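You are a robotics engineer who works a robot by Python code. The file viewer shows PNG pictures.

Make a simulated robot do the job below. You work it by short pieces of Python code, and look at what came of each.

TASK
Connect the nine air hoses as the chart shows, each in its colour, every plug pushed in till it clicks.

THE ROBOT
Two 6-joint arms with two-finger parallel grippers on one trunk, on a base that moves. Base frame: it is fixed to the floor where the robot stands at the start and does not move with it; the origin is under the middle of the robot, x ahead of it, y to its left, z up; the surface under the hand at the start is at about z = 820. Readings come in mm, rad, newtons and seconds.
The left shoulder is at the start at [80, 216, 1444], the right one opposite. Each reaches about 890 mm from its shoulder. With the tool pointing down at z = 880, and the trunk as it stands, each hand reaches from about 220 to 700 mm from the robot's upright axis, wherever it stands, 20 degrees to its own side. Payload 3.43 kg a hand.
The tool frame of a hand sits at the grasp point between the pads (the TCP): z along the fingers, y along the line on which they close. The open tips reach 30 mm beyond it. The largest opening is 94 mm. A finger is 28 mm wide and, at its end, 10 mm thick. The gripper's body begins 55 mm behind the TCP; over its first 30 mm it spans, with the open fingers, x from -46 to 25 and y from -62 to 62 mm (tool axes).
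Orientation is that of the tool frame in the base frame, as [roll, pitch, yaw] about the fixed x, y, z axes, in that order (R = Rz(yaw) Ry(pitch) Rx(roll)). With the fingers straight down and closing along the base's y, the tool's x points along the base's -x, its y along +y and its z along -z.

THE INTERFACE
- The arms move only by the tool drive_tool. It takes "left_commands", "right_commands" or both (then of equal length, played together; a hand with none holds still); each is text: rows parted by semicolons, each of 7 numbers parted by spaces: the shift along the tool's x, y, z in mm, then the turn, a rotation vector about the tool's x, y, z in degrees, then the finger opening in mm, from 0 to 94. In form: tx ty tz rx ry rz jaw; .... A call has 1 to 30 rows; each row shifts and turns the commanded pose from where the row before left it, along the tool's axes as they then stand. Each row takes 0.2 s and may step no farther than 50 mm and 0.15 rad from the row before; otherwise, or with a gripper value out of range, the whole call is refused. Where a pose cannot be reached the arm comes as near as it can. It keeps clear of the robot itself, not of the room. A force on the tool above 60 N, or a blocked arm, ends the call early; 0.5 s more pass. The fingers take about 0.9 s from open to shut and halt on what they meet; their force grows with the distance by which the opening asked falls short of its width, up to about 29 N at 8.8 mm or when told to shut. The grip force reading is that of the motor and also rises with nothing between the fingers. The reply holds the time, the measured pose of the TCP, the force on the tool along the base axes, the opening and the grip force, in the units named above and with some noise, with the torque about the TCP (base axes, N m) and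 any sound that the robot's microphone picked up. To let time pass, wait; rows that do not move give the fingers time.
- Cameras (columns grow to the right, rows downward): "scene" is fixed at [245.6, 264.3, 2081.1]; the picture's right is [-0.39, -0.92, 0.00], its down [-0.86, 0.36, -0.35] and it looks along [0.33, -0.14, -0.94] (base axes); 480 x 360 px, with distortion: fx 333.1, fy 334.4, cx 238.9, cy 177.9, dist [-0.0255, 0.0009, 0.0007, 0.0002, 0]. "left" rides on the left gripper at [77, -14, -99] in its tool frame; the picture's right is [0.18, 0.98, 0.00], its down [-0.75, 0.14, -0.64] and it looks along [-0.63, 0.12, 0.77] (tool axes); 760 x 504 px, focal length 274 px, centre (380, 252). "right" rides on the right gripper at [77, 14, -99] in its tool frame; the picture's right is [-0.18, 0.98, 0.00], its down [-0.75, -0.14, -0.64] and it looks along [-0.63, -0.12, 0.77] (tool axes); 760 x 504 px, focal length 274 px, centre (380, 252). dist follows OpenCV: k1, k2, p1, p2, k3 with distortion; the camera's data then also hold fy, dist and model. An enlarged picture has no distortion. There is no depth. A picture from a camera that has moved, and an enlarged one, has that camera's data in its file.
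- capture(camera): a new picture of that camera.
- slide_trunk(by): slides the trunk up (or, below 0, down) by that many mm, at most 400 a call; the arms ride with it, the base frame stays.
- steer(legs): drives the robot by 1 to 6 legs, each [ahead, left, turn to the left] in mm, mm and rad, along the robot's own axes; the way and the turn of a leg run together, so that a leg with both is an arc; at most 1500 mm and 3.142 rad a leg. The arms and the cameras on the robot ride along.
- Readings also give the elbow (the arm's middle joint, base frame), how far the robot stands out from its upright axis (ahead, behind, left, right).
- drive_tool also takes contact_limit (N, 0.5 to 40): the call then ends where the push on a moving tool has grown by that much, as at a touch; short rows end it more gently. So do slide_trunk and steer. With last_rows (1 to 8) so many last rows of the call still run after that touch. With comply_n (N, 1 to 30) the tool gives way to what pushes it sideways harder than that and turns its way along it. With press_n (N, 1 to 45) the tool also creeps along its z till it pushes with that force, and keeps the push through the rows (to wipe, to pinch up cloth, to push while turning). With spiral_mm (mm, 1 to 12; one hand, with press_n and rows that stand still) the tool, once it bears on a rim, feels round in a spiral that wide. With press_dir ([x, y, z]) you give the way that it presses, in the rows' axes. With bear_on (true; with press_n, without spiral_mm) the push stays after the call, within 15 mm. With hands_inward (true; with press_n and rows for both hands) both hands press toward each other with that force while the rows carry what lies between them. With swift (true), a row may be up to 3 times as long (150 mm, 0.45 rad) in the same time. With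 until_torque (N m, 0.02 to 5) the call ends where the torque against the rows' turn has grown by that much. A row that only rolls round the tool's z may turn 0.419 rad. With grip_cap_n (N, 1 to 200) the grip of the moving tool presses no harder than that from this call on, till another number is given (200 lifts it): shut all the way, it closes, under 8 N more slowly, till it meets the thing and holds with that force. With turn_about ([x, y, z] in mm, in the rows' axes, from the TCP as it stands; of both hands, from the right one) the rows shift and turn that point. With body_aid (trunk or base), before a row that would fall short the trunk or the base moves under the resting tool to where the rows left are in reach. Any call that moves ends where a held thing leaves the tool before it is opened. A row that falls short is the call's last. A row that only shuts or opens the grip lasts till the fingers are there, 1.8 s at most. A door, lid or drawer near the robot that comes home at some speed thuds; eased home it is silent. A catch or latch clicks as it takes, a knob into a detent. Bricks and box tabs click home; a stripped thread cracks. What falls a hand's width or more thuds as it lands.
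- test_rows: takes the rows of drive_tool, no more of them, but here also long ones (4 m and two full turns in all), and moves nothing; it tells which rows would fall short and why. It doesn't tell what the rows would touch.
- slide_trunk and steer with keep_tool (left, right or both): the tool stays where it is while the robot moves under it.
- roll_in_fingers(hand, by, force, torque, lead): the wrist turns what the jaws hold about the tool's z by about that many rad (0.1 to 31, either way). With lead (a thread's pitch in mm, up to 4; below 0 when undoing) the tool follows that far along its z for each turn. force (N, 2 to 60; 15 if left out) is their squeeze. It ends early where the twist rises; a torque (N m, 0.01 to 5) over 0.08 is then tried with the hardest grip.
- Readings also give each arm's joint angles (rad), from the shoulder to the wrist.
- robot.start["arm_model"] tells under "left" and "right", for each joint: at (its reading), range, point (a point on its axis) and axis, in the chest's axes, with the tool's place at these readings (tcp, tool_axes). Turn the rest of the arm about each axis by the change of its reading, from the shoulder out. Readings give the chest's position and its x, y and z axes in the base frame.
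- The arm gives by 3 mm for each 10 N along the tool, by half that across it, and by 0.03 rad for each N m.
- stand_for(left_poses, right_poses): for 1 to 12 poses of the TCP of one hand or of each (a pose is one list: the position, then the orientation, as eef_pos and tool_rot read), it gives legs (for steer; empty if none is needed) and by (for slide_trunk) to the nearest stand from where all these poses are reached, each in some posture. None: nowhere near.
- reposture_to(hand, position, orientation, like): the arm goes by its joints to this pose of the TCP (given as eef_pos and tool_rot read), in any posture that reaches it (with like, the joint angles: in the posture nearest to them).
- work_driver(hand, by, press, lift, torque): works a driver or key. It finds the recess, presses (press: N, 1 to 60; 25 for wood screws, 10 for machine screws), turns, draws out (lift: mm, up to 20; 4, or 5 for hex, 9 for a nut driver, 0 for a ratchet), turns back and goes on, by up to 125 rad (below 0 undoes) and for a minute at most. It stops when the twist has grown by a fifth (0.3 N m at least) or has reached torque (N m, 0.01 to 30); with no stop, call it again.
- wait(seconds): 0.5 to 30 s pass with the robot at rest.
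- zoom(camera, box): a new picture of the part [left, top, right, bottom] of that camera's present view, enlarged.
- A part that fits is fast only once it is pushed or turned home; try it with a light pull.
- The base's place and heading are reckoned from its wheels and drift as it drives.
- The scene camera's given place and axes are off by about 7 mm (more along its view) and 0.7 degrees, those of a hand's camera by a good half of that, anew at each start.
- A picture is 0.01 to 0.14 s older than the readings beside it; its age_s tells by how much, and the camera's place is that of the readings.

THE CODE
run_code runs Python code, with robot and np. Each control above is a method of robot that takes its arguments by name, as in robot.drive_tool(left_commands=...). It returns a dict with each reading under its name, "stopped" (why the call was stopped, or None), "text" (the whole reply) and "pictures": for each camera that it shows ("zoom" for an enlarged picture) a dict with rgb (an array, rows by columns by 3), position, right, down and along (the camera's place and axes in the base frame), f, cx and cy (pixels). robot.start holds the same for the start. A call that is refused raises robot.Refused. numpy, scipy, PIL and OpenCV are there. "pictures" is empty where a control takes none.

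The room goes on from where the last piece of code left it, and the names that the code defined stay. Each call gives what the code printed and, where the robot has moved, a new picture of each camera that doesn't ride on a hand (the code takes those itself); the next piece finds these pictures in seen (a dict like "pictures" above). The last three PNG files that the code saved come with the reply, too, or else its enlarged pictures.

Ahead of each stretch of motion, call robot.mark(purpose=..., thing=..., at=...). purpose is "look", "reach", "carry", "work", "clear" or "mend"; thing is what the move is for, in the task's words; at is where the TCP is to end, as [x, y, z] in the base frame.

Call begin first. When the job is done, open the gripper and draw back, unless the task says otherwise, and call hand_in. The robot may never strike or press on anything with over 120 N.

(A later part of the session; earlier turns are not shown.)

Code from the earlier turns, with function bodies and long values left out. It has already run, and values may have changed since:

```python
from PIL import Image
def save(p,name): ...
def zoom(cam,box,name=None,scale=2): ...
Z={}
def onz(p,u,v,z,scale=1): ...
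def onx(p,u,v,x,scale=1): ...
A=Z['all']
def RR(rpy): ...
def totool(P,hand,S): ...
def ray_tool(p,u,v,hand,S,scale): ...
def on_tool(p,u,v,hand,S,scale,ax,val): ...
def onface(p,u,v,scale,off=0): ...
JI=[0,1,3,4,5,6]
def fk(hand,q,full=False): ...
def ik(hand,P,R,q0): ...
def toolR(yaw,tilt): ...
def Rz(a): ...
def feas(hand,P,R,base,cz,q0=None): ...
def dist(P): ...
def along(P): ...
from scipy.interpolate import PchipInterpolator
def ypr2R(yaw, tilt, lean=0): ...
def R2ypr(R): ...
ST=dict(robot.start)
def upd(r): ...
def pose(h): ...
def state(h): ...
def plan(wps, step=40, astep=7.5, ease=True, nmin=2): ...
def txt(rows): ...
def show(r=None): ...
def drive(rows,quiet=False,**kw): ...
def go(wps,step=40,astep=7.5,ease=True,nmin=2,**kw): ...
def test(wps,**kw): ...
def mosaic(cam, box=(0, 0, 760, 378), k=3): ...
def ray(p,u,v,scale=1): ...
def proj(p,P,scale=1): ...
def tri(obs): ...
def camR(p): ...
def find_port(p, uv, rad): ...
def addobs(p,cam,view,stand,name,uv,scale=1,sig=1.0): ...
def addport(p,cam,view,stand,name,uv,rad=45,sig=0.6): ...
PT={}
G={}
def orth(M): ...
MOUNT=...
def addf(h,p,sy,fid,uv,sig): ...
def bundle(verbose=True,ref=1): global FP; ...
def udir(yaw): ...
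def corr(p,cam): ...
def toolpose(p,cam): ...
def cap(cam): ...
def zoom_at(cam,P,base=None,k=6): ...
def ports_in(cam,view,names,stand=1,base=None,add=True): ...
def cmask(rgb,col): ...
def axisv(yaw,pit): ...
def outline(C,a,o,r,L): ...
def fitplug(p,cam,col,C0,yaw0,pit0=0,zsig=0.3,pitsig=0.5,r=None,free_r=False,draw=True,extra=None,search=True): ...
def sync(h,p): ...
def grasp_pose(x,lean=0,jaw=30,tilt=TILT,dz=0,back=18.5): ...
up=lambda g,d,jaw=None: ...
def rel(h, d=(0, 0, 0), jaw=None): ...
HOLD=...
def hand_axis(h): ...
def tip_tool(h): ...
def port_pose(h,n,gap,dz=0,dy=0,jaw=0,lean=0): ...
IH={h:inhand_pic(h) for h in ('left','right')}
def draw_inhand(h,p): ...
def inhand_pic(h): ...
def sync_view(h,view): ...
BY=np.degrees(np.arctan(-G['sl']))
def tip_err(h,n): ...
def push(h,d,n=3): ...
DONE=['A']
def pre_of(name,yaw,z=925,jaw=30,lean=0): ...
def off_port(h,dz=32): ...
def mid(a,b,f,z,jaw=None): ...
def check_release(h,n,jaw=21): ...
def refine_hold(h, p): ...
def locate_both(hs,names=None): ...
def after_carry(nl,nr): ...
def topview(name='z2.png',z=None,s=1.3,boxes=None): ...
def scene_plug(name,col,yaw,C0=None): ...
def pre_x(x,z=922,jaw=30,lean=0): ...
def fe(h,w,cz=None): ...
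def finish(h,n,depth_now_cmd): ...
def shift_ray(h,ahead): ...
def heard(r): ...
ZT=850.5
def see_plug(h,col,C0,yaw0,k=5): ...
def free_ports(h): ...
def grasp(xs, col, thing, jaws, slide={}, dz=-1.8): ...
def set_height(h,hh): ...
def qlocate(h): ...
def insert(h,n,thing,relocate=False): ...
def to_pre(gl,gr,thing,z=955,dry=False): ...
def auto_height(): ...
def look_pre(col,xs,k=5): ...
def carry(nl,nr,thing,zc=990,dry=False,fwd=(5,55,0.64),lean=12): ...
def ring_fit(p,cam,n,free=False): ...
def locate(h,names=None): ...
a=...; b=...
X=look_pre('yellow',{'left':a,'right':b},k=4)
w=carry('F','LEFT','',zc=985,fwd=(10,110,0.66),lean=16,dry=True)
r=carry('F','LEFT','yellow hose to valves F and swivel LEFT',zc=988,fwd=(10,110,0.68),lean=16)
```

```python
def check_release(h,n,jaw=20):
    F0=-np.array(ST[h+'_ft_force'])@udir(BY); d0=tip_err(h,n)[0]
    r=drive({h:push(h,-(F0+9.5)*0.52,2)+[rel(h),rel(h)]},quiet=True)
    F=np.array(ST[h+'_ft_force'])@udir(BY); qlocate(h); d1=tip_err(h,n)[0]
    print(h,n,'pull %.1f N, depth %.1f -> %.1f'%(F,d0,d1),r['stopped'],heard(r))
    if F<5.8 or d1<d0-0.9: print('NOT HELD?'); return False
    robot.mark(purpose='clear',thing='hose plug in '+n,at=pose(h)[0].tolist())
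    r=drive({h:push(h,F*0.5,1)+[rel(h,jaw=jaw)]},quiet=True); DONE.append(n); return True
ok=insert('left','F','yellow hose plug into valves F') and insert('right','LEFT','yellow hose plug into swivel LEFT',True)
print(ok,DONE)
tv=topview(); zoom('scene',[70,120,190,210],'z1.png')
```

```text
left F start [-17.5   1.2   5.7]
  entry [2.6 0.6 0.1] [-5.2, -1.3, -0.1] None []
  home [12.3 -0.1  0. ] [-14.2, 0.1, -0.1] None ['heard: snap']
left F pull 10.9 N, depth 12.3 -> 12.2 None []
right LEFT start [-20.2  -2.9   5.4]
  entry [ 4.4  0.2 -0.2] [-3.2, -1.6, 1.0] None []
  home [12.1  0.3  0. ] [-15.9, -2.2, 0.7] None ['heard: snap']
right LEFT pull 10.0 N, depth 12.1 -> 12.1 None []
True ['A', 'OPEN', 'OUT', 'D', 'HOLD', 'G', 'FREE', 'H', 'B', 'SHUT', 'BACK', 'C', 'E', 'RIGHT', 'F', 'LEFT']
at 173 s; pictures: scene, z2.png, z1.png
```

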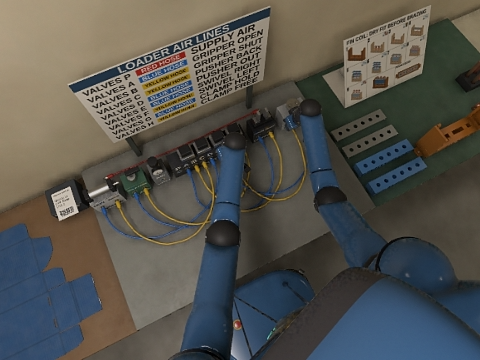

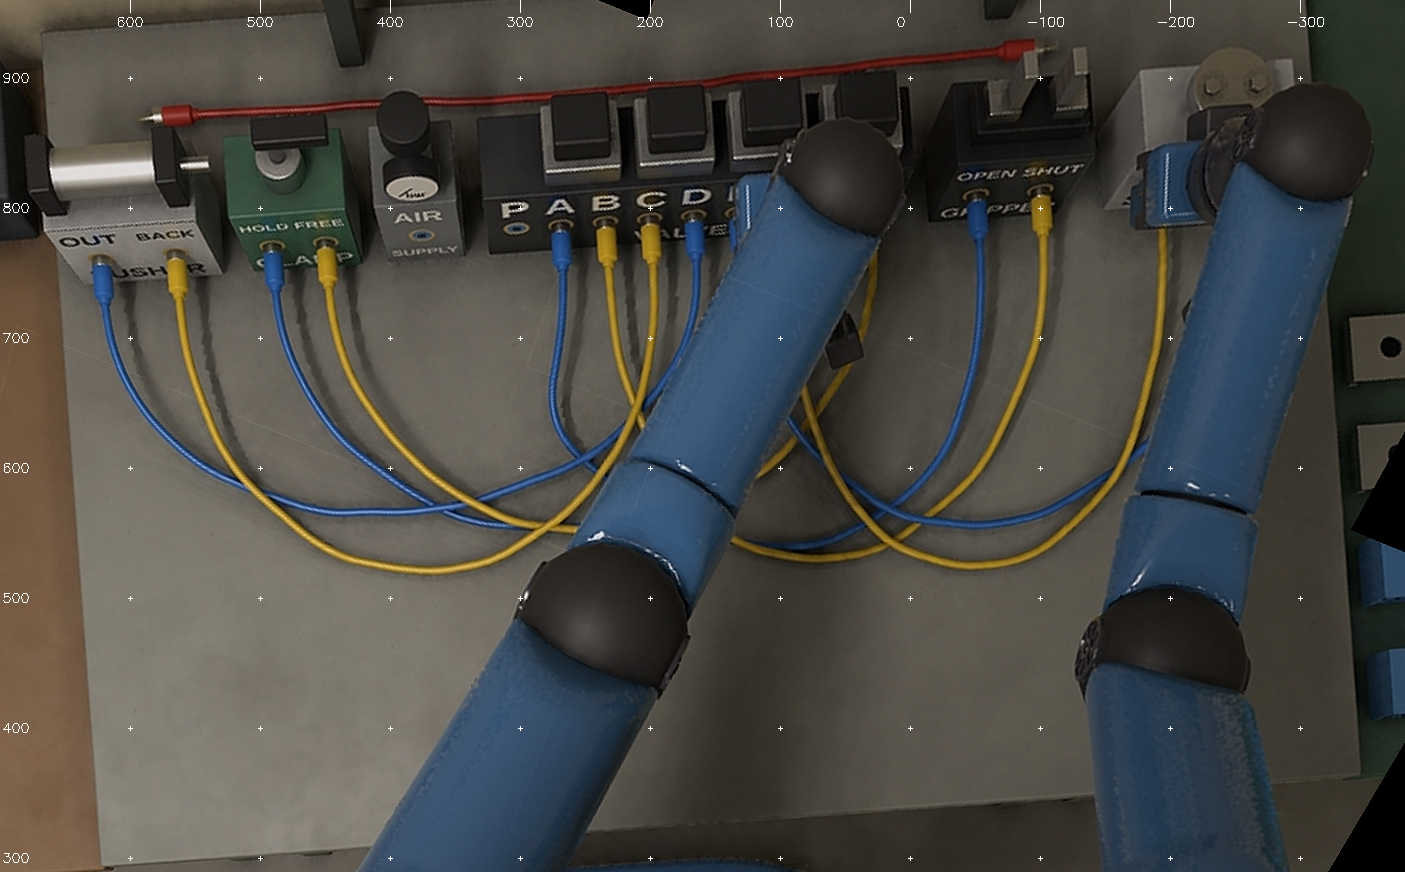

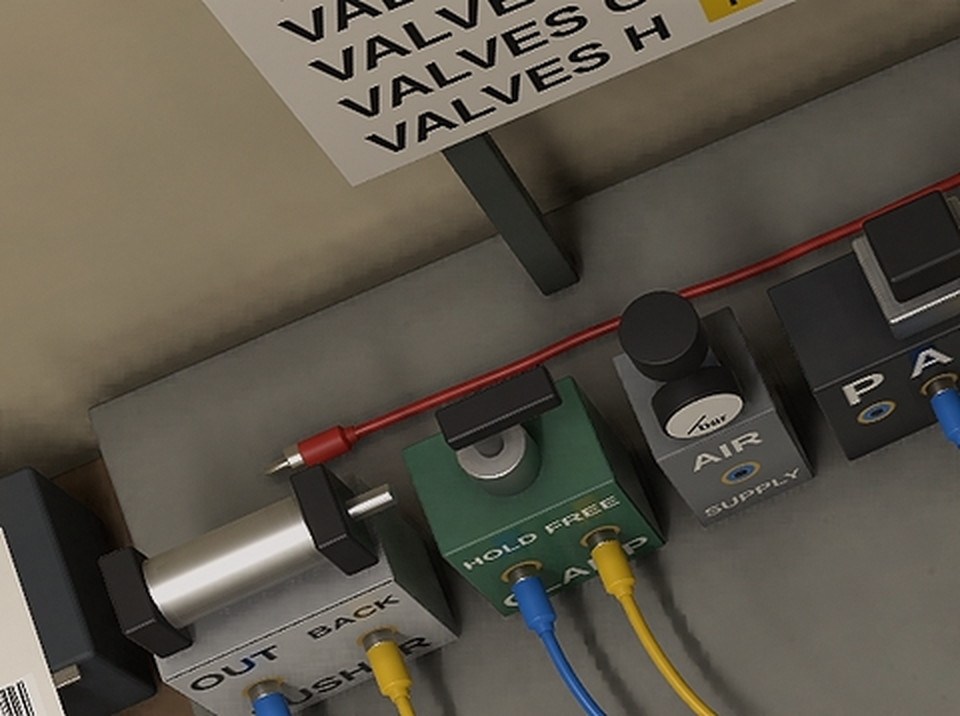

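```python
BY=np.degrees(np.arctan(-G['sl'])); EX,EY=udir(BY),udir(BY+90); O=PT['P'].copy(); O[2]=ZT
def brd(P): q=np.array(P)-O; return np.array([q@EX,q@EY,q[2]])
def wld(d,s,h): return O+d*EX+s*EY+[0,0,h]
def ond(p,u,v,sc,d):
    o,r_=ray(p,u,v,sc); return o+r_*(d-(o-O)@EX)/(r_@EX)
ca=corr(Z['a'],'scene'); cr=corr(Z['red'],'scene'); ce=corr(Z['left_end'],'scene'); c1=corr(Z['ch1'],'scene'); c2=corr(Z['ch2'],'scene')
xr_,im=scene_plug('redL','red',94,(872,573)); print('red C',brd(xr_[:3]))
print('post',[brd(onz(cr,*c,ZT,2)) for c in [(765,350),(834,320)]])
print('table back',[brd(onz(ce,*c,ZT,2)) for c in [(493,250),(890,82)]])
dp=brd(onz(cr,765,350,ZT,2))[0]
for dd in (dp-8,dp-4): print('chart',dd,[brd(ond(p,*c,2,dd)) for p,c in [(c1,(25,262)),(c1,(380,700)),(c2,(822,14)),(c2,(773,513))]])
print('pusher face top',brd(ond(ca,100,580,2,0)),brd(ond(ca,373,459,2,0)))
for dd in (8,11,14): print('cap front',dd,[brd(ond(ca,*c,2,dd)) for c in [(320,451),(356,437),(275,408),(313,392)]])
for hh in (125,130,135): print('cap top',hh,[brd(onz(ca,*c,ZT+hh,2)) for c in [(250,337),(287,319),(275,408),(313,392),(20,430),(57,416)]])
print('clamp top back',[brd(onz(ca,*c,ZT+91,2)) for c in [(386,298),(586,213),(435,428),(640,338)]])
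for hh in (140,150,160): print('bar',hh,[brd(onz(ca,*c,ZT+hh,2)) for c in [(425,254),(556,198),(440,293),(572,236)]],'knob',brd(onz(ca,695,158,ZT+hh,2)))
print('printer',[brd(onz(ce,*c,ZT,2)) for c in [(557,532)]],[brd(onz(ce,*c,ZT+100,2)) for c in [(433,308),(497,495),(198,407)]])
print('table front',[brd(onz(corr(A,'scene'),*c,ZT,3)) for c in [(1322,568),(338,1070)]],'base',brd([76,166,ZT]))
Image.fromarray(im).save('z1.png')
```

```text
redL [869.8 573.5 857.9  92.7] err 0.44 2.19
red C [121.  263.8   7.4]
post [array([153.6, 127.1,   0. ]), array([153.7, 108.3,   0. ])]
table back [array([196.2, 353.3,   0. ]), array([195.7, 140.3,   0. ])]
chart 145.5900537916574 [array([145.6, 167.5, 516.8]), array([145.6, 165.5, 176.6]), array([ 145.6, -428. ,  516.3]), array([ 145.6, -430.5,  177.1])]
chart 149.5900537916574 [array([149.6, 168.5, 512.5]), array([149.6, 166.5, 170.2]), array([ 149.6, -430.6,  512. ]), array([ 149.6, -433.1,  170.8])]
pusher face top [ -0.  336.3  92.3] [  0.  229.3  92.1]
cap front 8 [array([  8. , 244.4, 100.6]), array([  8. , 230.8,  99. ]), array([  8. , 243.2, 149.5]), array([  8., 229., 149.])]
cap front 11 [array([ 11. , 245.8,  94.1]), array([ 11. , 232.1,  92.5]), array([ 11. , 244.6, 143.4]), array([ 11. , 230.3, 142.8])]
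cap front 14 [array([ 14. , 247.2,  87.7]), array([ 14. , 233.4,  86.1]), array([ 14. , 245.9, 137.2]), array([ 14. , 231.6, 136.7])]
cap top 125 [array([ 50.8, 248.1, 125. ]), array([ 51.5, 233.4, 125. ]), array([ 19.9, 248.7, 125. ]), array([ 19.7, 234. , 125. ]), array([ 53.5, 335.8, 125. ]), array([ 52.7, 321.9, 125. ])]
cap top 130 [array([ 48.2, 247. , 130. ]), array([ 49. , 232.4, 130. ]), array([ 17.5, 247.6, 130. ]), array([ 17.2, 233. , 130. ]), array([ 50.9, 334.3, 130. ]), array([ 50.1, 320.5, 130. ])]
cap top 135 [array([ 45.7, 245.9, 135. ]), array([ 46.4, 231.3, 135. ]), array([ 15.1, 246.4, 135. ]), array([ 14.8, 231.9, 135. ]), array([ 48.3, 332.8, 135. ]), array([ 47.5, 319. , 135. ])]
clamp top back [array([ 60.4, 203.5,  91. ]), array([ 59.5, 121.8,  91. ]), array([  1.8, 204.3,  91. ]), array([  1.4, 121.4,  91. ])]
bar 140 [array([ 45.7, 176. , 140. ]), array([ 45.3, 124.5, 140. ]), array([ 28.5, 176.2, 140. ]), array([ 28.2, 124.5, 140. ])] knob [ 37.5  72.  140. ]
bar 150 [array([ 40.5, 174.4, 150. ]), array([ 40.1, 123.4, 150. ]), array([ 23.5, 174.6, 150. ]), array([ 23.2, 123.4, 150. ])] knob [ 32.4  71.4 150. ]
bar 160 [array([ 35.3, 172.8, 160. ]), array([ 35. , 122.3, 160. ]), array([ 18.5, 173. , 160. ]), array([ 18.2, 122.2, 160. ])] knob [ 27.3  70.7 160. ]
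printer [array([ 38.8, 368.9,   0. ])] [array([122.5, 358.2, 100. ]), array([ 22.2, 358.1, 100. ]), array([123.3, 468.3, 100. ])]
table front [array([-452. , -618.3,    0. ]), array([-448.5,  351.7,   -0. ])] base [-699.9  -86.2    0. ]
at 173 s; pictures: z1.png
```

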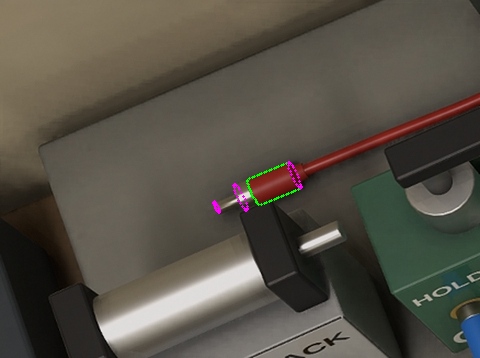

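```python
xred=xr_.copy(); xred[2]=ZT+7
gR=grasp_pose(xred,lean=-4,jaw=24,tilt=14.5,dz=-2.0); print(np.array(gR),brd(gR[:3]))
def fe2(h,w,base,cz,q0=None):
    q,e,m=feas(h,w[:3],ypr2R(*w[3:6]),base,cz,q0); return q,e,m
for bx,by,hd in [(128,280,0.06),(150,280,0.06),(170,250,0.06),(170,166,0.06),(190,166,0.06),(110,250,-0.25),(120,250,-0.3),(90,300,-0.4)]:
    print(bx,by,hd,['%d:%.0f/j4 %.2f/m %.2f'%(cz,e,q[3],m) for cz in (1320,1260,1200,1150) for q,e,m in [fe2('left',gR,(bx,by,hd),cz)]])
for w in ([270,-330,1010,20,30,0,20],[300,-330,1010,25,35,0,20],[300,-380,1000,20,35,0,20],[330,-330,1020,25,40,0,20]):
    q,e,m=fe2('right',w,(76,166,0.0614),1365); R=ypr2R(*w[3:6]); print(w,q.round(2),round(e),round(m,2),'cam',w[:3]+R@MOUNT['right'][0])
zoom('scene',[170,230,370,360],'z1.png')
```

```text
[868.9 555.  883.1  92.7  14.5  -4.   24. ] [118.7 245.3  32.6]
128 280 0.06 ['1320:15/j4 0.22/m 0.18', '1260:2/j4 0.22/m 0.18', '1200:0/j4 0.57/m 0.37', '1150:0/j4 0.67/m 0.25']
150 280 0.06 ['1320:0/j4 0.22/m 0.18', '1260:0/j4 0.68/m 0.40', '1200:0/j4 0.83/m 0.24', '1150:0/j4 0.90/m 0.13']
170 250 0.06 ['1320:0/j4 0.68/m 0.51', '1260:0/j4 0.88/m 0.32', '1200:0/j4 1.00/m 0.17', '1150:0/j4 1.05/m 0.07']
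170 166 0.06 ['1320:0/j4 0.53/m 0.50', '1260:0/j4 0.79/m 0.40', '1200:0/j4 0.92/m 0.24', '1150:0/j4 0.98/m 0.14']
190 166 0.06 ['1320:0/j4 0.78/m 0.50', '1260:0/j4 0.96/m 0.32', '1200:0/j4 1.07/m 0.17', '1150:0/j4 1.12/m 0.07']
110 250 -0.25 ['1320:0/j4 0.69/m 0.52', '1260:0/j4 0.89/m 0.33', '1200:0/j4 1.01/m 0.18', '1150:0/j4 1.06/m 0.08']
120 250 -0.3 ['1320:0/j4 0.87/m 0.44', '1260:0/j4 1.04/m 0.27', '1200:0/j4 1.14/m 0.12', '1150:0/j4 1.19/m 0.02']
90 300 -0.4 ['1320:0/j4 0.79/m 0.46', '1260:0/j4 0.97/m 0.28', '1200:0/j4 1.07/m 0.14', '1150:0/j4 1.13/m 0.03']
[270, -330, 1010, 20, 30, 0, 20] [ 1.6 -0.1  0.   2.3  0.7 -2.  -1.5] 59 0.0 cam [ 156.  -356.6 1057.2]
[300, -330, 1010, 25, 35, 0, 20] [ 1.6 -0.1  0.   2.2  0.8 -2.  -1.5] 56 0.0 cam [ 185.5 -368.  1046.9]
[300, -380, 1000, 20, 35, 0, 20] [ 1.6  0.1  0.   2.1  0.8 -2.  -1.4] 43 0.0 cam [ 182.6 -407.8 1036.9]
[330, -330, 1020, 25, 40, 0, 20] [ 1.5 -0.   0.   2.2  0.9 -2.  -1.4] 47 0.0 cam [ 213.  -369.1 1046.3]
at 173 s; pictures: z1.png
```

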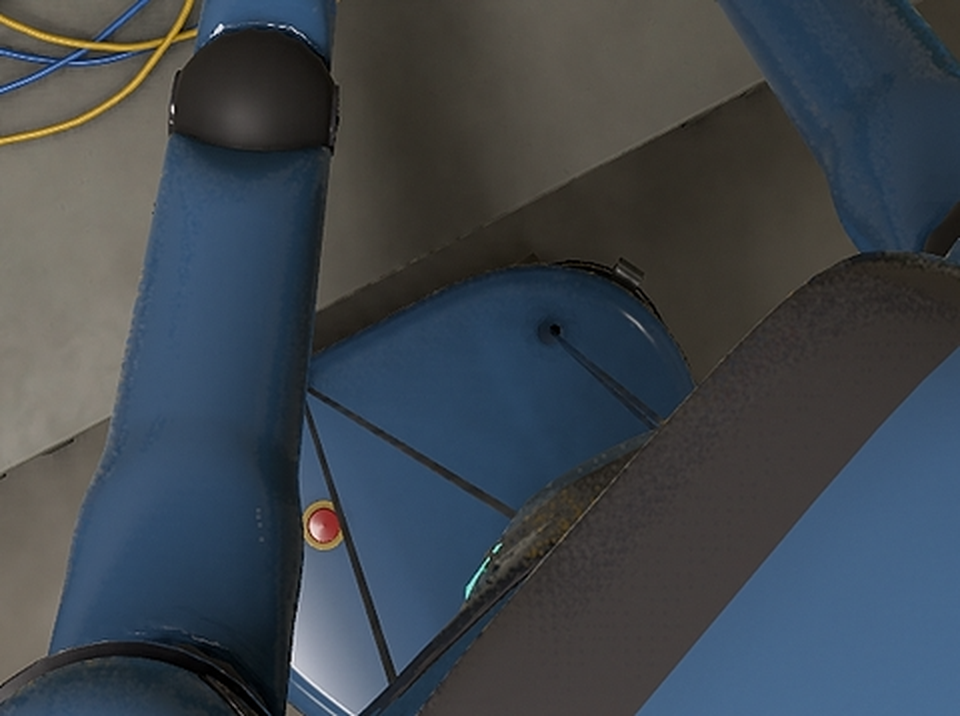

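```python
B1=(76,166,0.0614); B2=(138,262,0.0614); CZ2=1215
q,e,m=fe2('left',gR,B2,CZ2); print(q.round(2),e,m)
P_,R_,pts=fk('left',q,True); tw=lambda p,b,cz:Rz(b[2])@p+[b[0],b[1],cz]; print('elbow',brd(tw(pts[3],B2,CZ2)),'j5',brd(tw(pts[4],B2,CZ2)),'wrist',brd(tw(pts[5],B2,CZ2)))
for x,y,z in [(230,-420,930),(240,-460,940),(250,-400,920),(220,-480,930)]:
    for yaw,t in [(0,17),(-20,25),(-10,25),(10,15)]:
        w=[x,y,z,yaw,t,0,20]; q,e,m=fe2('right',w,B1,1365); print(w[:5],q.round(2).tolist(),round(e),round(m,2),'cam',(w[:3]+ypr2R(*w[3:6])@MOUNT['right'][0]).round(0))
```

```text
[-0.   1.1  0.   0.7 -0.2 -1.6  1.6] 5.860102612144561e-13 0.35402535410373814
elbow [-215.6  206.9  219.4] j5 [-109.7  202.8  198.2] wrist [103.7 194.4 230.6]
[230, -420, 930, 0, 17] [1.63, 0.1, 0.0, 1.95, 0.33, -2.01, -1.42] 5 0.0 cam [ 127. -406. 1002.]
[230, -420, 930, -20, 25] [1.69, 0.03, 0.0, 2.02, 0.44, -1.88, -1.11] 0 0.13 cam [ 130. -369.  987.]
[230, -420, 930, -10, 25] [1.7, 0.07, 0.0, 1.97, 0.47, -1.95, -1.27] 0 0.06 cam [ 123. -387.  987.]
[230, -420, 930, 10, 15] [1.61, 0.11, 0.0, 1.94, 0.3, -2.01, -1.58] 14 0.0 cam [ 129. -424. 1006.]
[240, -460, 940, 0, 17] [1.61, 0.22, 0.0, 1.83, 0.33, -2.01, -1.39] 4 0.0 cam [ 137. -446. 1012.]
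[240, -460, 940, -20, 25] [1.66, 0.14, 0.0, 1.91, 0.43, -1.88, -1.08] 0 0.13 cam [ 140. -409.  997.]
[240, -460, 940, -10, 25] [1.67, 0.18, 0.0, 1.86, 0.46, -1.94, -1.24] 0 0.07 cam [ 133. -427.  997.]
[240, -460, 940, 10, 15] [1.59, 0.23, 0.0, 1.81, 0.3, -2.01, -1.56] 12 0.0 cam [ 139. -464. 1016.]
[250, -400, 920, 0, 17] [1.57, 0.05, 0.0, 1.99, 0.33, -2.0, -1.37] 0 0.01 cam [ 147. -386.  992.]
[250, -400, 920, -20, 25] [1.63, -0.04, 0.0, 2.05, 0.42, -1.84, -1.07] 0 0.17 cam [ 150. -349.  977.]
[250, -400, 920, -10, 25] [1.64, 0.0, 0.0, 2.01, 0.46, -1.9, -1.23] 0 0.1 cam [ 143. -367.  977.]
[250, -400, 920, 10, 15] [1.55, 0.06, 0.0, 1.97, 0.29, -2.01, -1.53] 8 0.0 cam [ 149. -404.  996.]
[220, -480, 930, 0, 17] [1.65, 0.27, 0.0, 1.74, 0.33, -1.99, -1.45] 0 0.02 cam [ 117. -466. 1002.]
[220, -480, 930, -20, 25] [1.71, 0.19, 0.0, 1.82, 0.44, -1.85, -1.14] 0 0.16 cam [ 120. -429.  987.]
[220, -480, 930, -10, 25] [1.71, 0.22, 0.0, 1.77, 0.46, -1.91, -1.3] 0 0.1 cam [ 113. -447.  987.]
[220, -480, 930, 10, 15] [1.63, 0.29, 0.0, 1.71, 0.29, -2.01, -1.62] 5 0.0 cam [ 119. -484. 1006.]
at 173 s; pictures: none, as the robot has not moved
```

```python
shift=np.array([62,96,-150.])
preR=np.r_[wld(108,275,88),92.7,14.5,-4,24]; hi=preR.copy(); hi[:3]-=shift; print(brd(hi[:3]))
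a=off_port('left'); b=off_port('right')
park=[215,-420,925,-15,25,0,20]
w={'left':[a,[*wld(-60,-90,190),30,16,-2,22],[*wld(-15,90,235),72,15,-4,24],list(hi)],
   'right':[b,[600,-260,960,-3,20,0,20],[400,-360,945,-10,24,0,20],park]}
for h in w: print(h,[fe(h,v) for v in w[h]])
test(w)
robot.mark(purpose='reach',thing='red hose for valves P to supply AIR',at=[float(v) for v in hi[:3]])
r=go(w); print(ST['chest position'],ST['stands out'])
save(cap('right'),'r.png'); save(cap('left'),'l.png')
```

```text
[ 39.3 183.7 238. ]
left ['0/0.59', '0/0.13', '0/0.01', '0/0.18']
right ['0/0.43', '0/0.22', '0/0.18', '0/0.09']
17 every row is in reach
left pos [ 792.6  487.  1089. ] ypr [92.6 14.5 -3.7] F [-0.1, 0.2, -0.1] w 24.1 g 0.1
right pos [ 216.8 -420.6  921.8] ypr [-15.   25.2   0.2] F [-0.1, 0.0, 0.2] w 20.1 g 0.1
t 177.3 stopped: None ["left joints allow a turn about the tool's z of: [4.363, -1.396]", "right joints allow a turn about the tool's z of: [4.189, -1.745]"]
[77.2, 168.2, 1366.2] [779.0, 404.0, 344.0, 641.0]
at 177 s; pictures: scene, r.png, l.png
```

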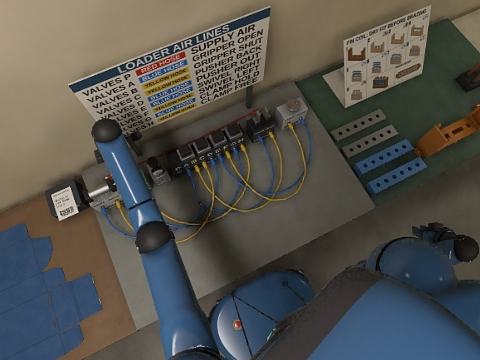

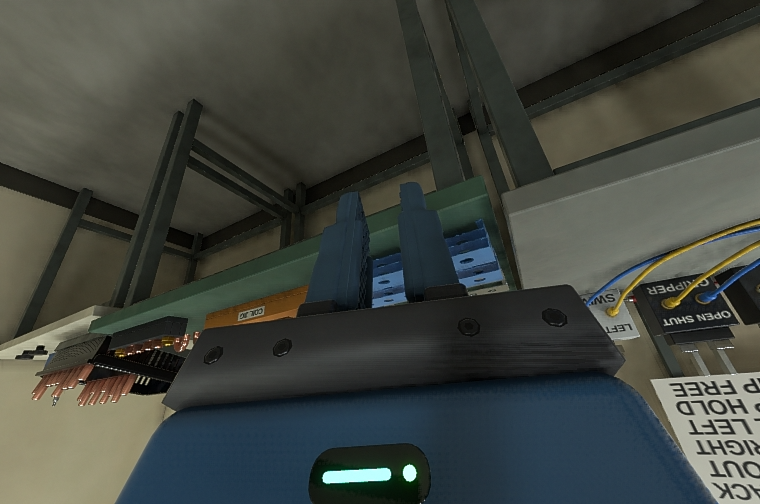

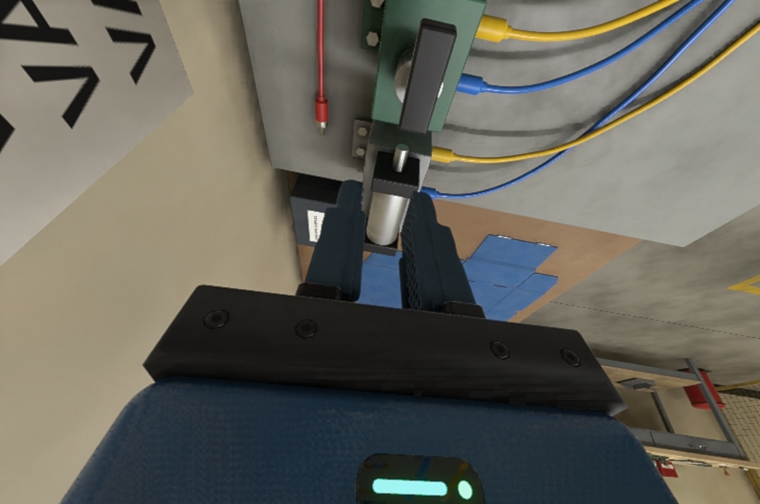

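```python
Lh=cap('left'); zc_=zoom('left',[130,55,256,139],'z2.png',1); cl=corr(Lh,'left')
P,res=tri([ray(cl,193,95),ray(c1,380,700,2)]); print('chart corner',brd(P),res)
sync('left',Lh); x,im=see_plug('left','red',xred,92.7,k=6); print(brd(x[:3]))
print('flange',[brd(onz(cl,*c,ZT+4)) for c in [(354,119),(351,157),(362,47)]],'wall',brd(onz(cl,273,167,ZT)))
print('cap',[brd(onz(cl,*c,ZT+137)) for c in [(374,178),(419,184)]],'bar',[brd(onz(cl,*c,ZT+152)) for c in [(421,26),(455,32),(401,125),(428,130)]])
Image.fromarray(im).save('z1.png')
```

```text
chart corner [141.1 164.5 183.3] [0.3, 0.3]
left cam-vs-state [0. 0. 0.]
left plug [870.16, 575.66, 857.47, 94.21, 0.1] err 0.56 1.24
[121.4 265.9   7. ]
flange [array([ 83.8, 260. ,   4. ]), array([ 83.8, 312. ,   4. ]), array([ 81.6, 188.1,   4. ])] wall [194.7 357.3   0. ]
cap [array([ 47.7, 230.5, 137. ]), array([ 11.4, 227.7, 137. ])] bar [array([ 37.8, 126.5, 152. ]), array([ 21.7, 125.8, 152. ]), array([ 36.7, 174.9, 152. ]), array([ 20. , 174.5, 152. ])]
at 177 s; pictures: z2.png, z1.png
```

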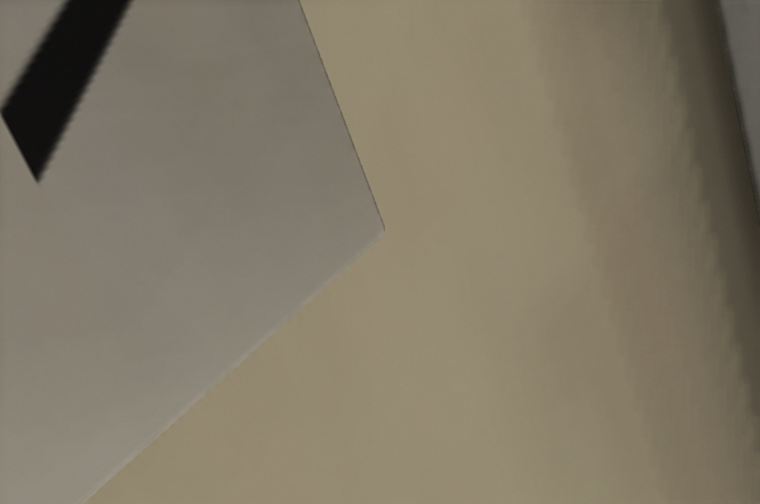

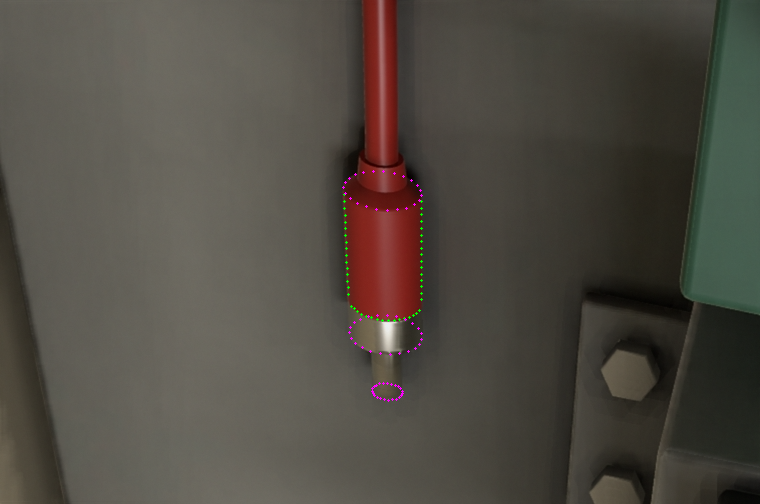

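```python
xred=x.copy()
robot.mark(purpose='reach',thing='red hose for valves P to supply AIR',at=[float(v) for v in preR[:3]])
r=upd(robot.steer(legs=[[68,93,0]])); show(r); print(ST['robot x, y, heading'],ST['chest position'],brd(pose('left')[0]))
Lh2=cap('left'); save(Lh2,'l.png'); sync('left',Lh2); x2,im=see_plug('left','red',xred,94,k=6); print(brd(x2[:3]),brd(pose('left')[0]))
Image.fromarray(im).save('z1.png'); zoom('scene',[50,80,170,170],'z2.png')
```

```text
left pos [ 851.9  584.6 1087.4] ypr [93.1 14.4 -3.7] F [-0.5, 0.4, -0.4] w 24.1 g 0.1
right pos [ 277.7 -323.4  922.5] ypr [-14.9  25.2   0.2] F [0.7, 0.8, 0.3] w 20.1 g 0.1
t 179.1 stopped: None []
[139.1, 262.1, 0.063] [139.0, 262.6, 1365.2] [103.9 276.1 236.9]
left cam-vs-state [0. 0. 0.]
left plug [872.66, 574.89, 857.48, 94.29, 0.12] err 0.35 4.92
[123.9 264.9   7. ] [107.7 276.1 236.4]
at 179 s; pictures: scene, l.png, z1.png, z2.png
```

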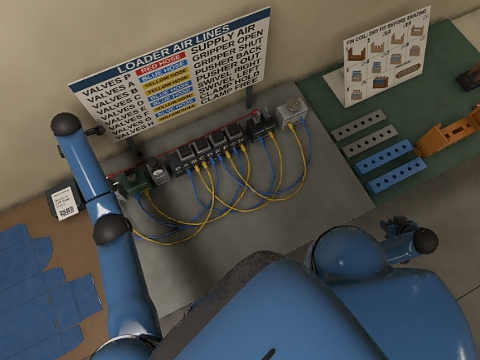

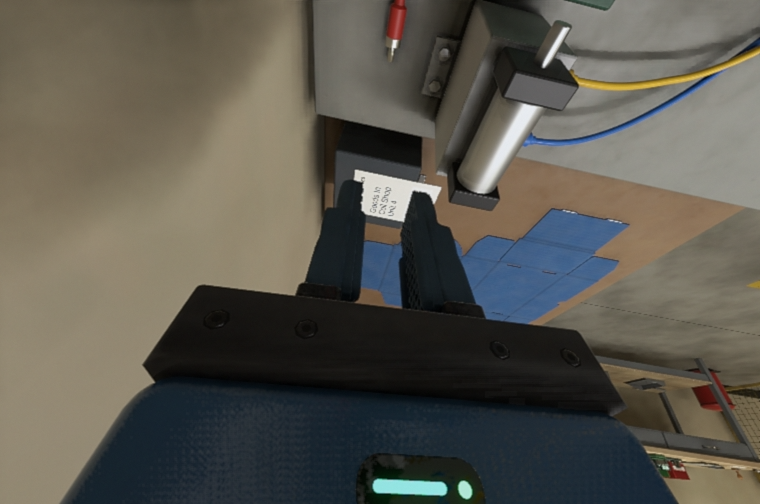

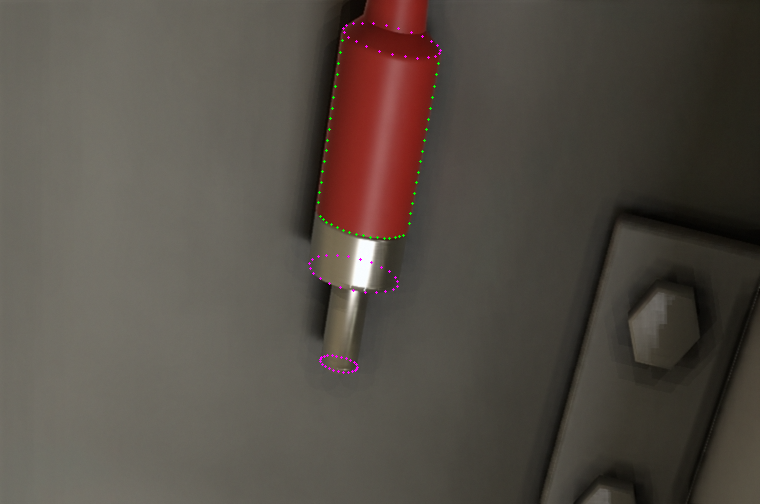

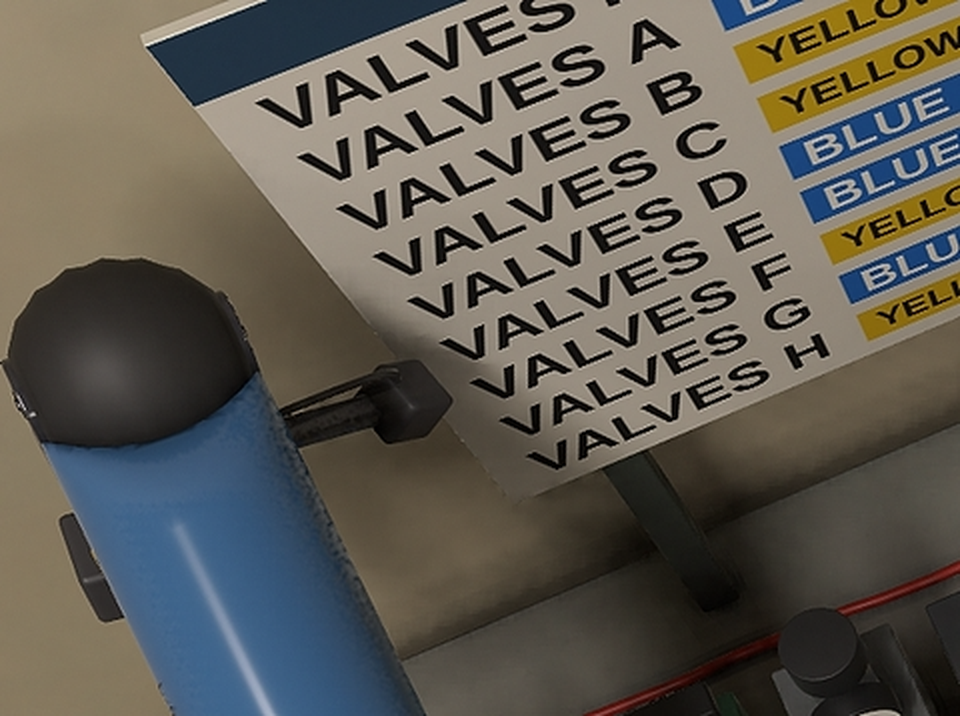

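```python
r=upd(robot.slide_trunk(by=-146,contact_limit=10)); show(r); print(ST['chest position'],ST['left_joint angles'],brd(pose('left')[0]))
X=look_pre('red',{'left':x2},k=4); print(brd(X['left'][:3]),brd(pose('left')[0]))
save(cap('left'),'l.png'); zoom('scene',[60,100,180,190],'z2.png')
```

```text
left pos [853.3 584.  942.1] ypr [93.1 14.4 -3.7] F [-0.2, -0.1, -0.2] w 24.1 g 0.1
right pos [ 277.9 -324.4  777.8] ypr [-15.   25.2   0.2] F [-0.3, -0.4, -0.5] w 20.1 g 0.1
t 188.9 stopped: None []
[138.1, 263.0, 1222.9] [0.016, 1.028, 0.0, 0.89, -0.258, -1.84, 1.477] [105.2 275.4  91.6]
left cam-vs-reading [-0.7 -0.5 -0.8]
left plug [870.5 574.  857.5  94.2] hand z 941.7
[121.7 264.2   7. ] [104.9 275.2  91.2]
at 189 s; pictures: scene, z1.png, l.png, z2.png
```

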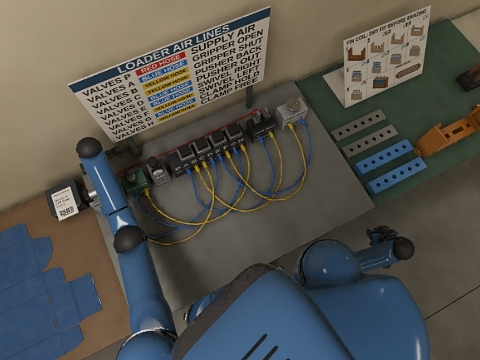

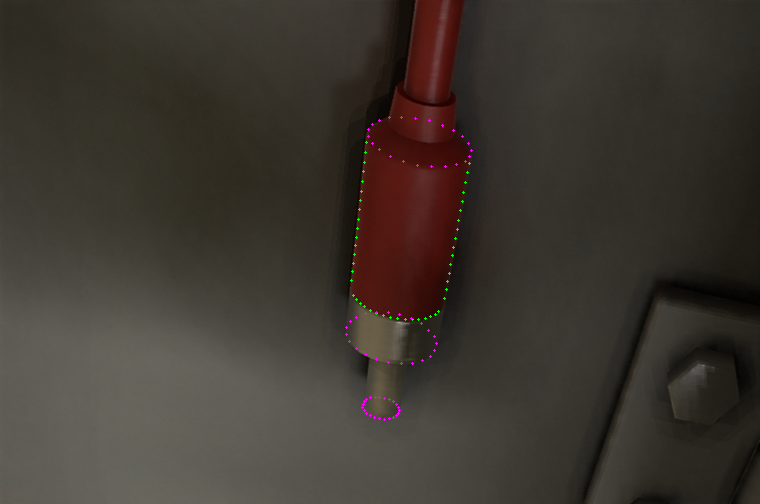

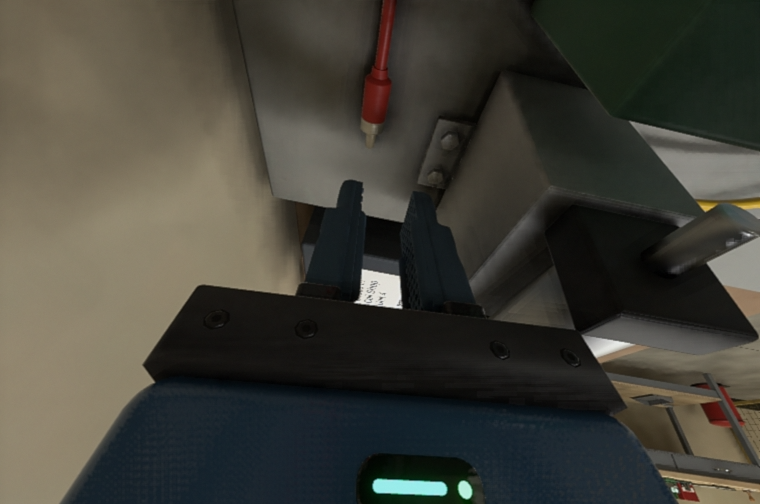

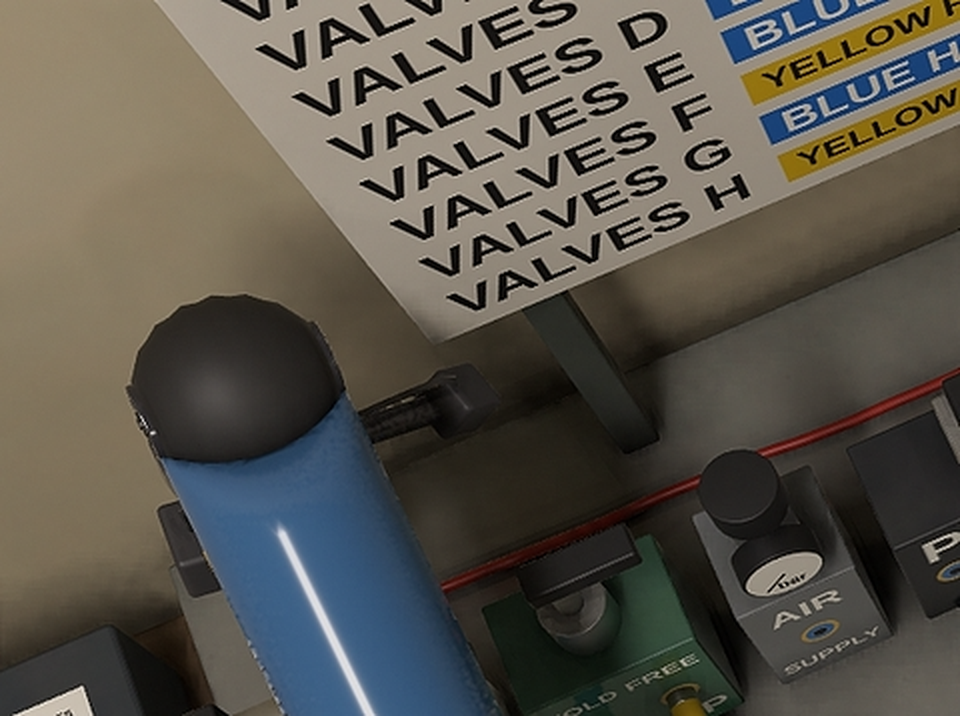

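```python
xg=X['left']; g=grasp_pose(xg,lean=-5,jaw=22,tilt=14.5,dz=-2.2); print(brd(g[:3]))
gb=brd(g[:3])
w={'left':[[*wld(gb[0]-4.5,gb[1]+14,66),g[3],14.5,-4.6,22],[*wld(gb[0]-1.2,gb[1]+1,gb[2]+15),g[3],14.5,-5,22],g]}
print([fe2('left',v,(139,262,0.063),1222)[1:] for v in w['left']])
robot.mark(purpose='reach',thing='red hose for valves P to supply AIR',at=[float(v) for v in g[:3]])
r=go(w,step=8,contact_limit=8)
X2=look_pre('red',{'left':xg},k=4); print(totool(X2['left'][:3],'left',ST),brd(pose('left')[0]),ST['left_wrist_torque'])
zoom('scene',[60,100,180,190],'z2.png')
```

```text
[119.5 245.7  32.7]
[(np.float64(3.4356745032237255e-13), np.float64(0.2643198389801902)), (np.float64(7.027551112283048e-14), np.float64(0.32385574582127696)), (np.float64(6.712894269481072e-13), np.float64(0.3716215280782531))]
left pos [869.7 555.6 884.3] ypr [94.3 14.6 -5. ] F [-0.3, 0.2, 1.0] w 22.8 g 0.3
right pos [ 278.  -324.6  777.5] ypr [-15.   25.2   0.2] F [-0.1, -0.3, 0.3] w 20.1 g 0.0
t 192.0 stopped: None ["left joints allow a turn about the tool's z of: [4.538, -1.396]"]
left cam-vs-reading [ 0.7 -0.5 -0.3]
left plug [870.7 574.1 857.3  94.6] hand z 884.2
[-11.3   0.3  30.8] [119.9 245.6  33.7] [0.01, 0.01, 0.0]
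at 192 s; pictures: scene, z1.png, z2.png
```

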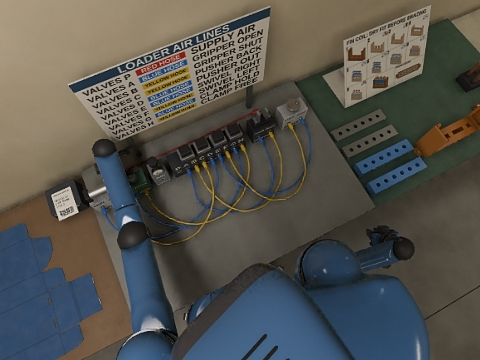

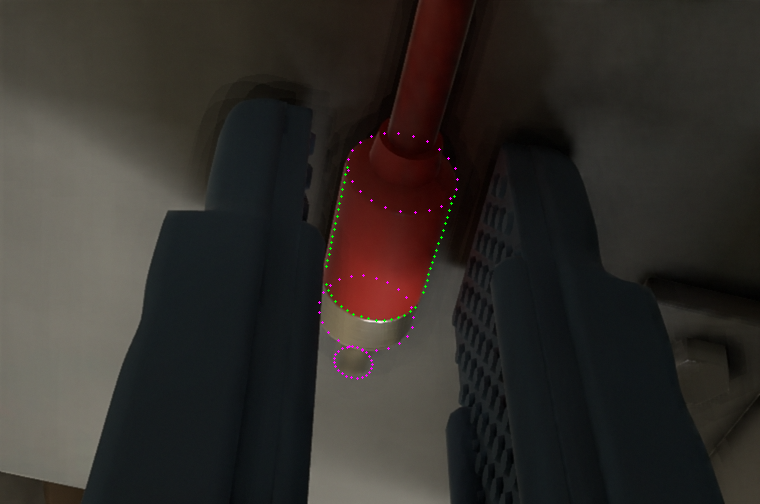

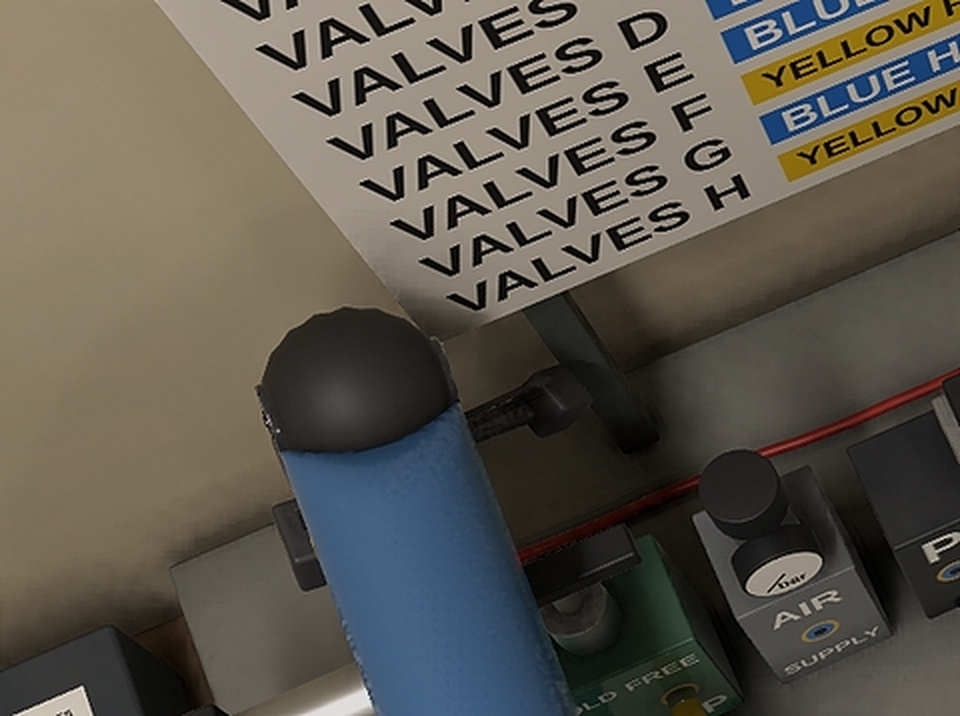

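```python
Ct=totool(X2['left'][:3],'left',ST)
r=drive({'left':[rel('left',(0,0,-0.7),18),rel('left',jaw=0)]})
HOLD['left']=dict(C=np.array([Ct[0],0,Ct[2]]),tilt=14.5,col='red'); IH['left']=inhand_pic('left'); set_height('left',26.3)
Image.fromarray(draw_inhand('left',IH['left'])).save('z1.png')
def chain(h,ws,base,cz,q0,n=4):
    q=np.array(q0); out=[]
    F=PchipInterpolator(np.arange(len(ws)),np.array(ws,float),axis=0)
    for t in np.arange(0,len(ws)-1+1e-6,1/n):
        v=F(t); q,e,m=feas(h,v[:3],ypr2R(*v[3:6]),base,cz,q)
        if abs(t-round(t))<1e-6 or e>1:
            pts=fk(h,q,True)[2]; print('%.2f'%t,v[:6].round(0).tolist(),q[JI].round(2).tolist(),'e %.0f m %.2f'%(e,m),'elbow',pts[3].round(0),'wrist',pts[5].round(0))
    return q
B2=(139,262,0.063)
up_ws=[[*wld(107,280,290),92,16,-6,0],[*wld(104,280,450),72,50,-10,0],[*wld(92,275,650),40,85,-5,0],[*wld(85,270,870),15,102,0,0]]
q=chain('left',up_ws,B2,1400,ST['left_joint angles'])
top=np.array(up_ws[-1]); 
for B3 in [(76,166,0.063),(76,120,0.063)]:
    t2=top.copy(); t2[:2]+=np.array(B3[:2])-B2[:2]; print(B3)
    lay=[t2,[600,170,1700,-15,103,0,0],[425,-60,1540,-45,103,0,0],[490,130,1330,-10,92,0,0],[580,290,1170,15,68,0,0],[650,365,1030,12,38,0,0],port_pose('left','AIR',20,dz=7)]
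    chain('left',lay,B3,1400,q)
    for cz in (1400,1365): print('right P',cz,fe2('right',port_pose('right','P',-20),B3,cz))
```

```text
left pos [869.5 555.4 883.9] ypr [94.3 14.7 -5. ] F [-0.7, -0.5, 2.6] w 13.0 g 28.9
right pos [ 276.6 -325.4  776. ] ypr [-15.   25.2   0.2] F [0.7, 0.6, 0.4] w 20.1 g 0.1
t 193.0 stopped: None ["left joints allow a turn about the tool's z of: [4.538, -1.396]"]
left hold [-11.4   0.   30.1] ahead of TCP 18.6
0.00 [855.0, 589.0, 1140.0, 92.0, 16.0, -6.0] [0.01, 1.02, 0.97, -0.29, -1.86, 1.44] e 0 m 0.15 elbow [ 407.  221. -159.] wrist [713. 225. -64.]
1.00 [852.0, 589.0, 1300.0, 72.0, 50.0, -10.0] [-0.13, 1.0, 1.35, -0.82, -1.8, 0.97] e 0 m 0.21 elbow [ 402.  175. -165.] wrist [653. 143.  30.]
2.00 [840.0, 583.0, 1500.0, 40.0, 85.0, -5.0] [-0.13, 1.01, 1.75, -0.77, -1.38, 0.35] e 0 m 0.63 elbow [ 403.  175. -163.] wrist [555. 156. 118.]
3.00 [834.0, 577.0, 1720.0, 15.0, 102.0, 0.0] [0.04, 1.38, 1.65, -0.17, -1.24, 0.02] e 0 m 0.76 elbow [442. 229. -33.] wrist [516. 231. 278.]
(76, 166, 0.063)
0.00 [771.0, 481.0, 1720.0, 15.0, 102.0, 0.0] [0.04, 1.38, 1.65, -0.17, -1.24, 0.02] e 0 m 0.76 elbow [442. 229. -33.] wrist [516. 231. 278.]
1.00 [600.0, 170.0, 1700.0, -15.0, 103.0, 0.0] [-0.62, 1.3, 2.11, -0.29, -1.6, -0.08] e 0 m 0.41 elbow [372.   8. -62.] wrist [334.  35. 254.]
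2.00 [425.0, -60.0, 1540.0, -45.0, 103.0, 0.0] [-1.2, 0.81, 2.29, -0.35, -1.31, 0.01] e 0 m 0.27 elbow [ 185.  -53. -222.] wrist [202. -98.  94.]
3.00 [490.0, 130.0, 1330.0, -10.0, 92.0, 0.0] [-1.05, 0.17, 2.54, -0.87, -1.25, 0.32] e 0 m 0.03 elbow [ 129.  130. -350.] wrist [212. -14. -77.]
4.00 [580.0, 290.0, 1170.0, 15.0, 68.0, 0.0] [-0.58, 0.04, 2.36, -0.72, -1.4, 0.51] e 0 m 0.21 elbow [ 121.  188. -361.] wrist [ 324.   54. -153.]
5.00 [650.0, 365.0, 1030.0, 12.0, 38.0, 0.0] [-0.19, 0.18, 1.97, -0.2, -1.51, 0.28] e 0 m 0.50 elbow [ 179.  197. -350.] wrist [ 461.  144. -208.]
6.00 [705.0, 368.0, 928.0, 4.0, 14.0, 0.0] [-0.11, 0.46, 1.33, -0.03, -1.54, 0.11] e 0 m 0.47 elbow [ 273.  195. -308.] wrist [ 589.  162. -274.]
right P 1400 (array([-0.5,  1. ,  0. ,  0.2, -0.2, -1. ,  0.6]), np.float64(0.05983996890770816), np.float64(0.18254539937016154))
right P 1365 (array([-0.5,  0.9,  0. ,  0.6, -0.1, -1.3,  0.5]), np.float64(9.658793373910872e-12), np.float64(0.5840240590496483))
(76, 120, 0.063)
0.00 [771.0, 435.0, 1720.0, 15.0, 102.0, 0.0] [0.04, 1.38, 1.65, -0.17, -1.24, 0.02] e 0 m 0.76 elbow [442. 229. -33.] wrist [516. 231. 278.]
1.00 [600.0, 170.0, 1700.0, -15.0, 103.0, 0.0] [-0.48, 1.31, 2.17, -0.16, -1.67, -0.05] e 0 m 0.33 elbow [398.  49. -58.] wrist [337.  81. 254.]
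2.00 [425.0, -60.0, 1540.0, -45.0, 103.0, 0.0] [-1.13, 0.8, 2.43, -0.28, -1.43, -0.02] e 0 m 0.14 elbow [ 201.  -43. -226.] wrist [205. -52.  94.]
2.50 [448.0, 13.0, 1435.0, -31.0, 99.0, 0.0] [-1.11, 0.45, 2.57, -0.53, -1.29, 0.07] e 7 m 0.00 elbow [ 165.   45. -310.] wrist [200. -23.   1.]
2.75 [469.0, 76.0, 1380.0, -20.0, 96.0, 0.0] [-1.07, 0.26, 2.57, -0.77, -1.21, 0.22] e 21 m 0.00 elbow [ 143.  102. -340.] wrist [207. -15. -49.]
3.00 [490.0, 130.0, 1330.0, -10.0, 92.0, 0.0] [-0.97, 0.11, 2.57, -0.88, -1.19, 0.36] e 21 m 0.00 elbow [ 122.  153. -356.] wrist [221.   7. -89.]
3.25 [511.0, 175.0, 1286.0, -2.0, 87.0, 0.0] [-0.85, 0.01, 2.57, -0.86, -1.21, 0.42] e 13 m 0.00 elbow [ 107.  184. -362.] wrist [ 239.   33. -113.]
4.00 [580.0, 290.0, 1170.0, 15.0, 68.0, 0.0] [-0.44, -0.01, 2.42, -0.6, -1.34, 0.42] e 0 m 0.15 elbow [ 108.  202. -363.] wrist [ 327.  100. -153.]
5.00 [650.0, 365.0, 1030.0, 12.0, 38.0, 0.0] [-0.07, 0.17, 1.98, -0.13, -1.5, 0.18] e 0 m 0.51 elbow [ 178.  209. -351.] wrist [ 463.  190. -208.]
6.00 [705.0, 368.0, 928.0, 4.0, 14.0, 0.0] [-0.02, 0.46, 1.33, -0.01, -1.54, 0.02] e 0 m 0.47 elbow [ 274.  213. -308.] wrist [ 592.  208. -274.]
right P 1400 (array([-0.6,  1. ,  0. ,  0.2, -0.2, -1. ,  0.6]), np.float64(18.89469008392043), np.float64(0.1825432857148682))
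right P 1365 (array([-0.6,  1.1,  0. ,  0.2, -0.2, -1. ,  0.6]), np.float64(8.314010818581805), np.float64(0.1825477595278931))
at 193 s; pictures: scene, z1.png
```

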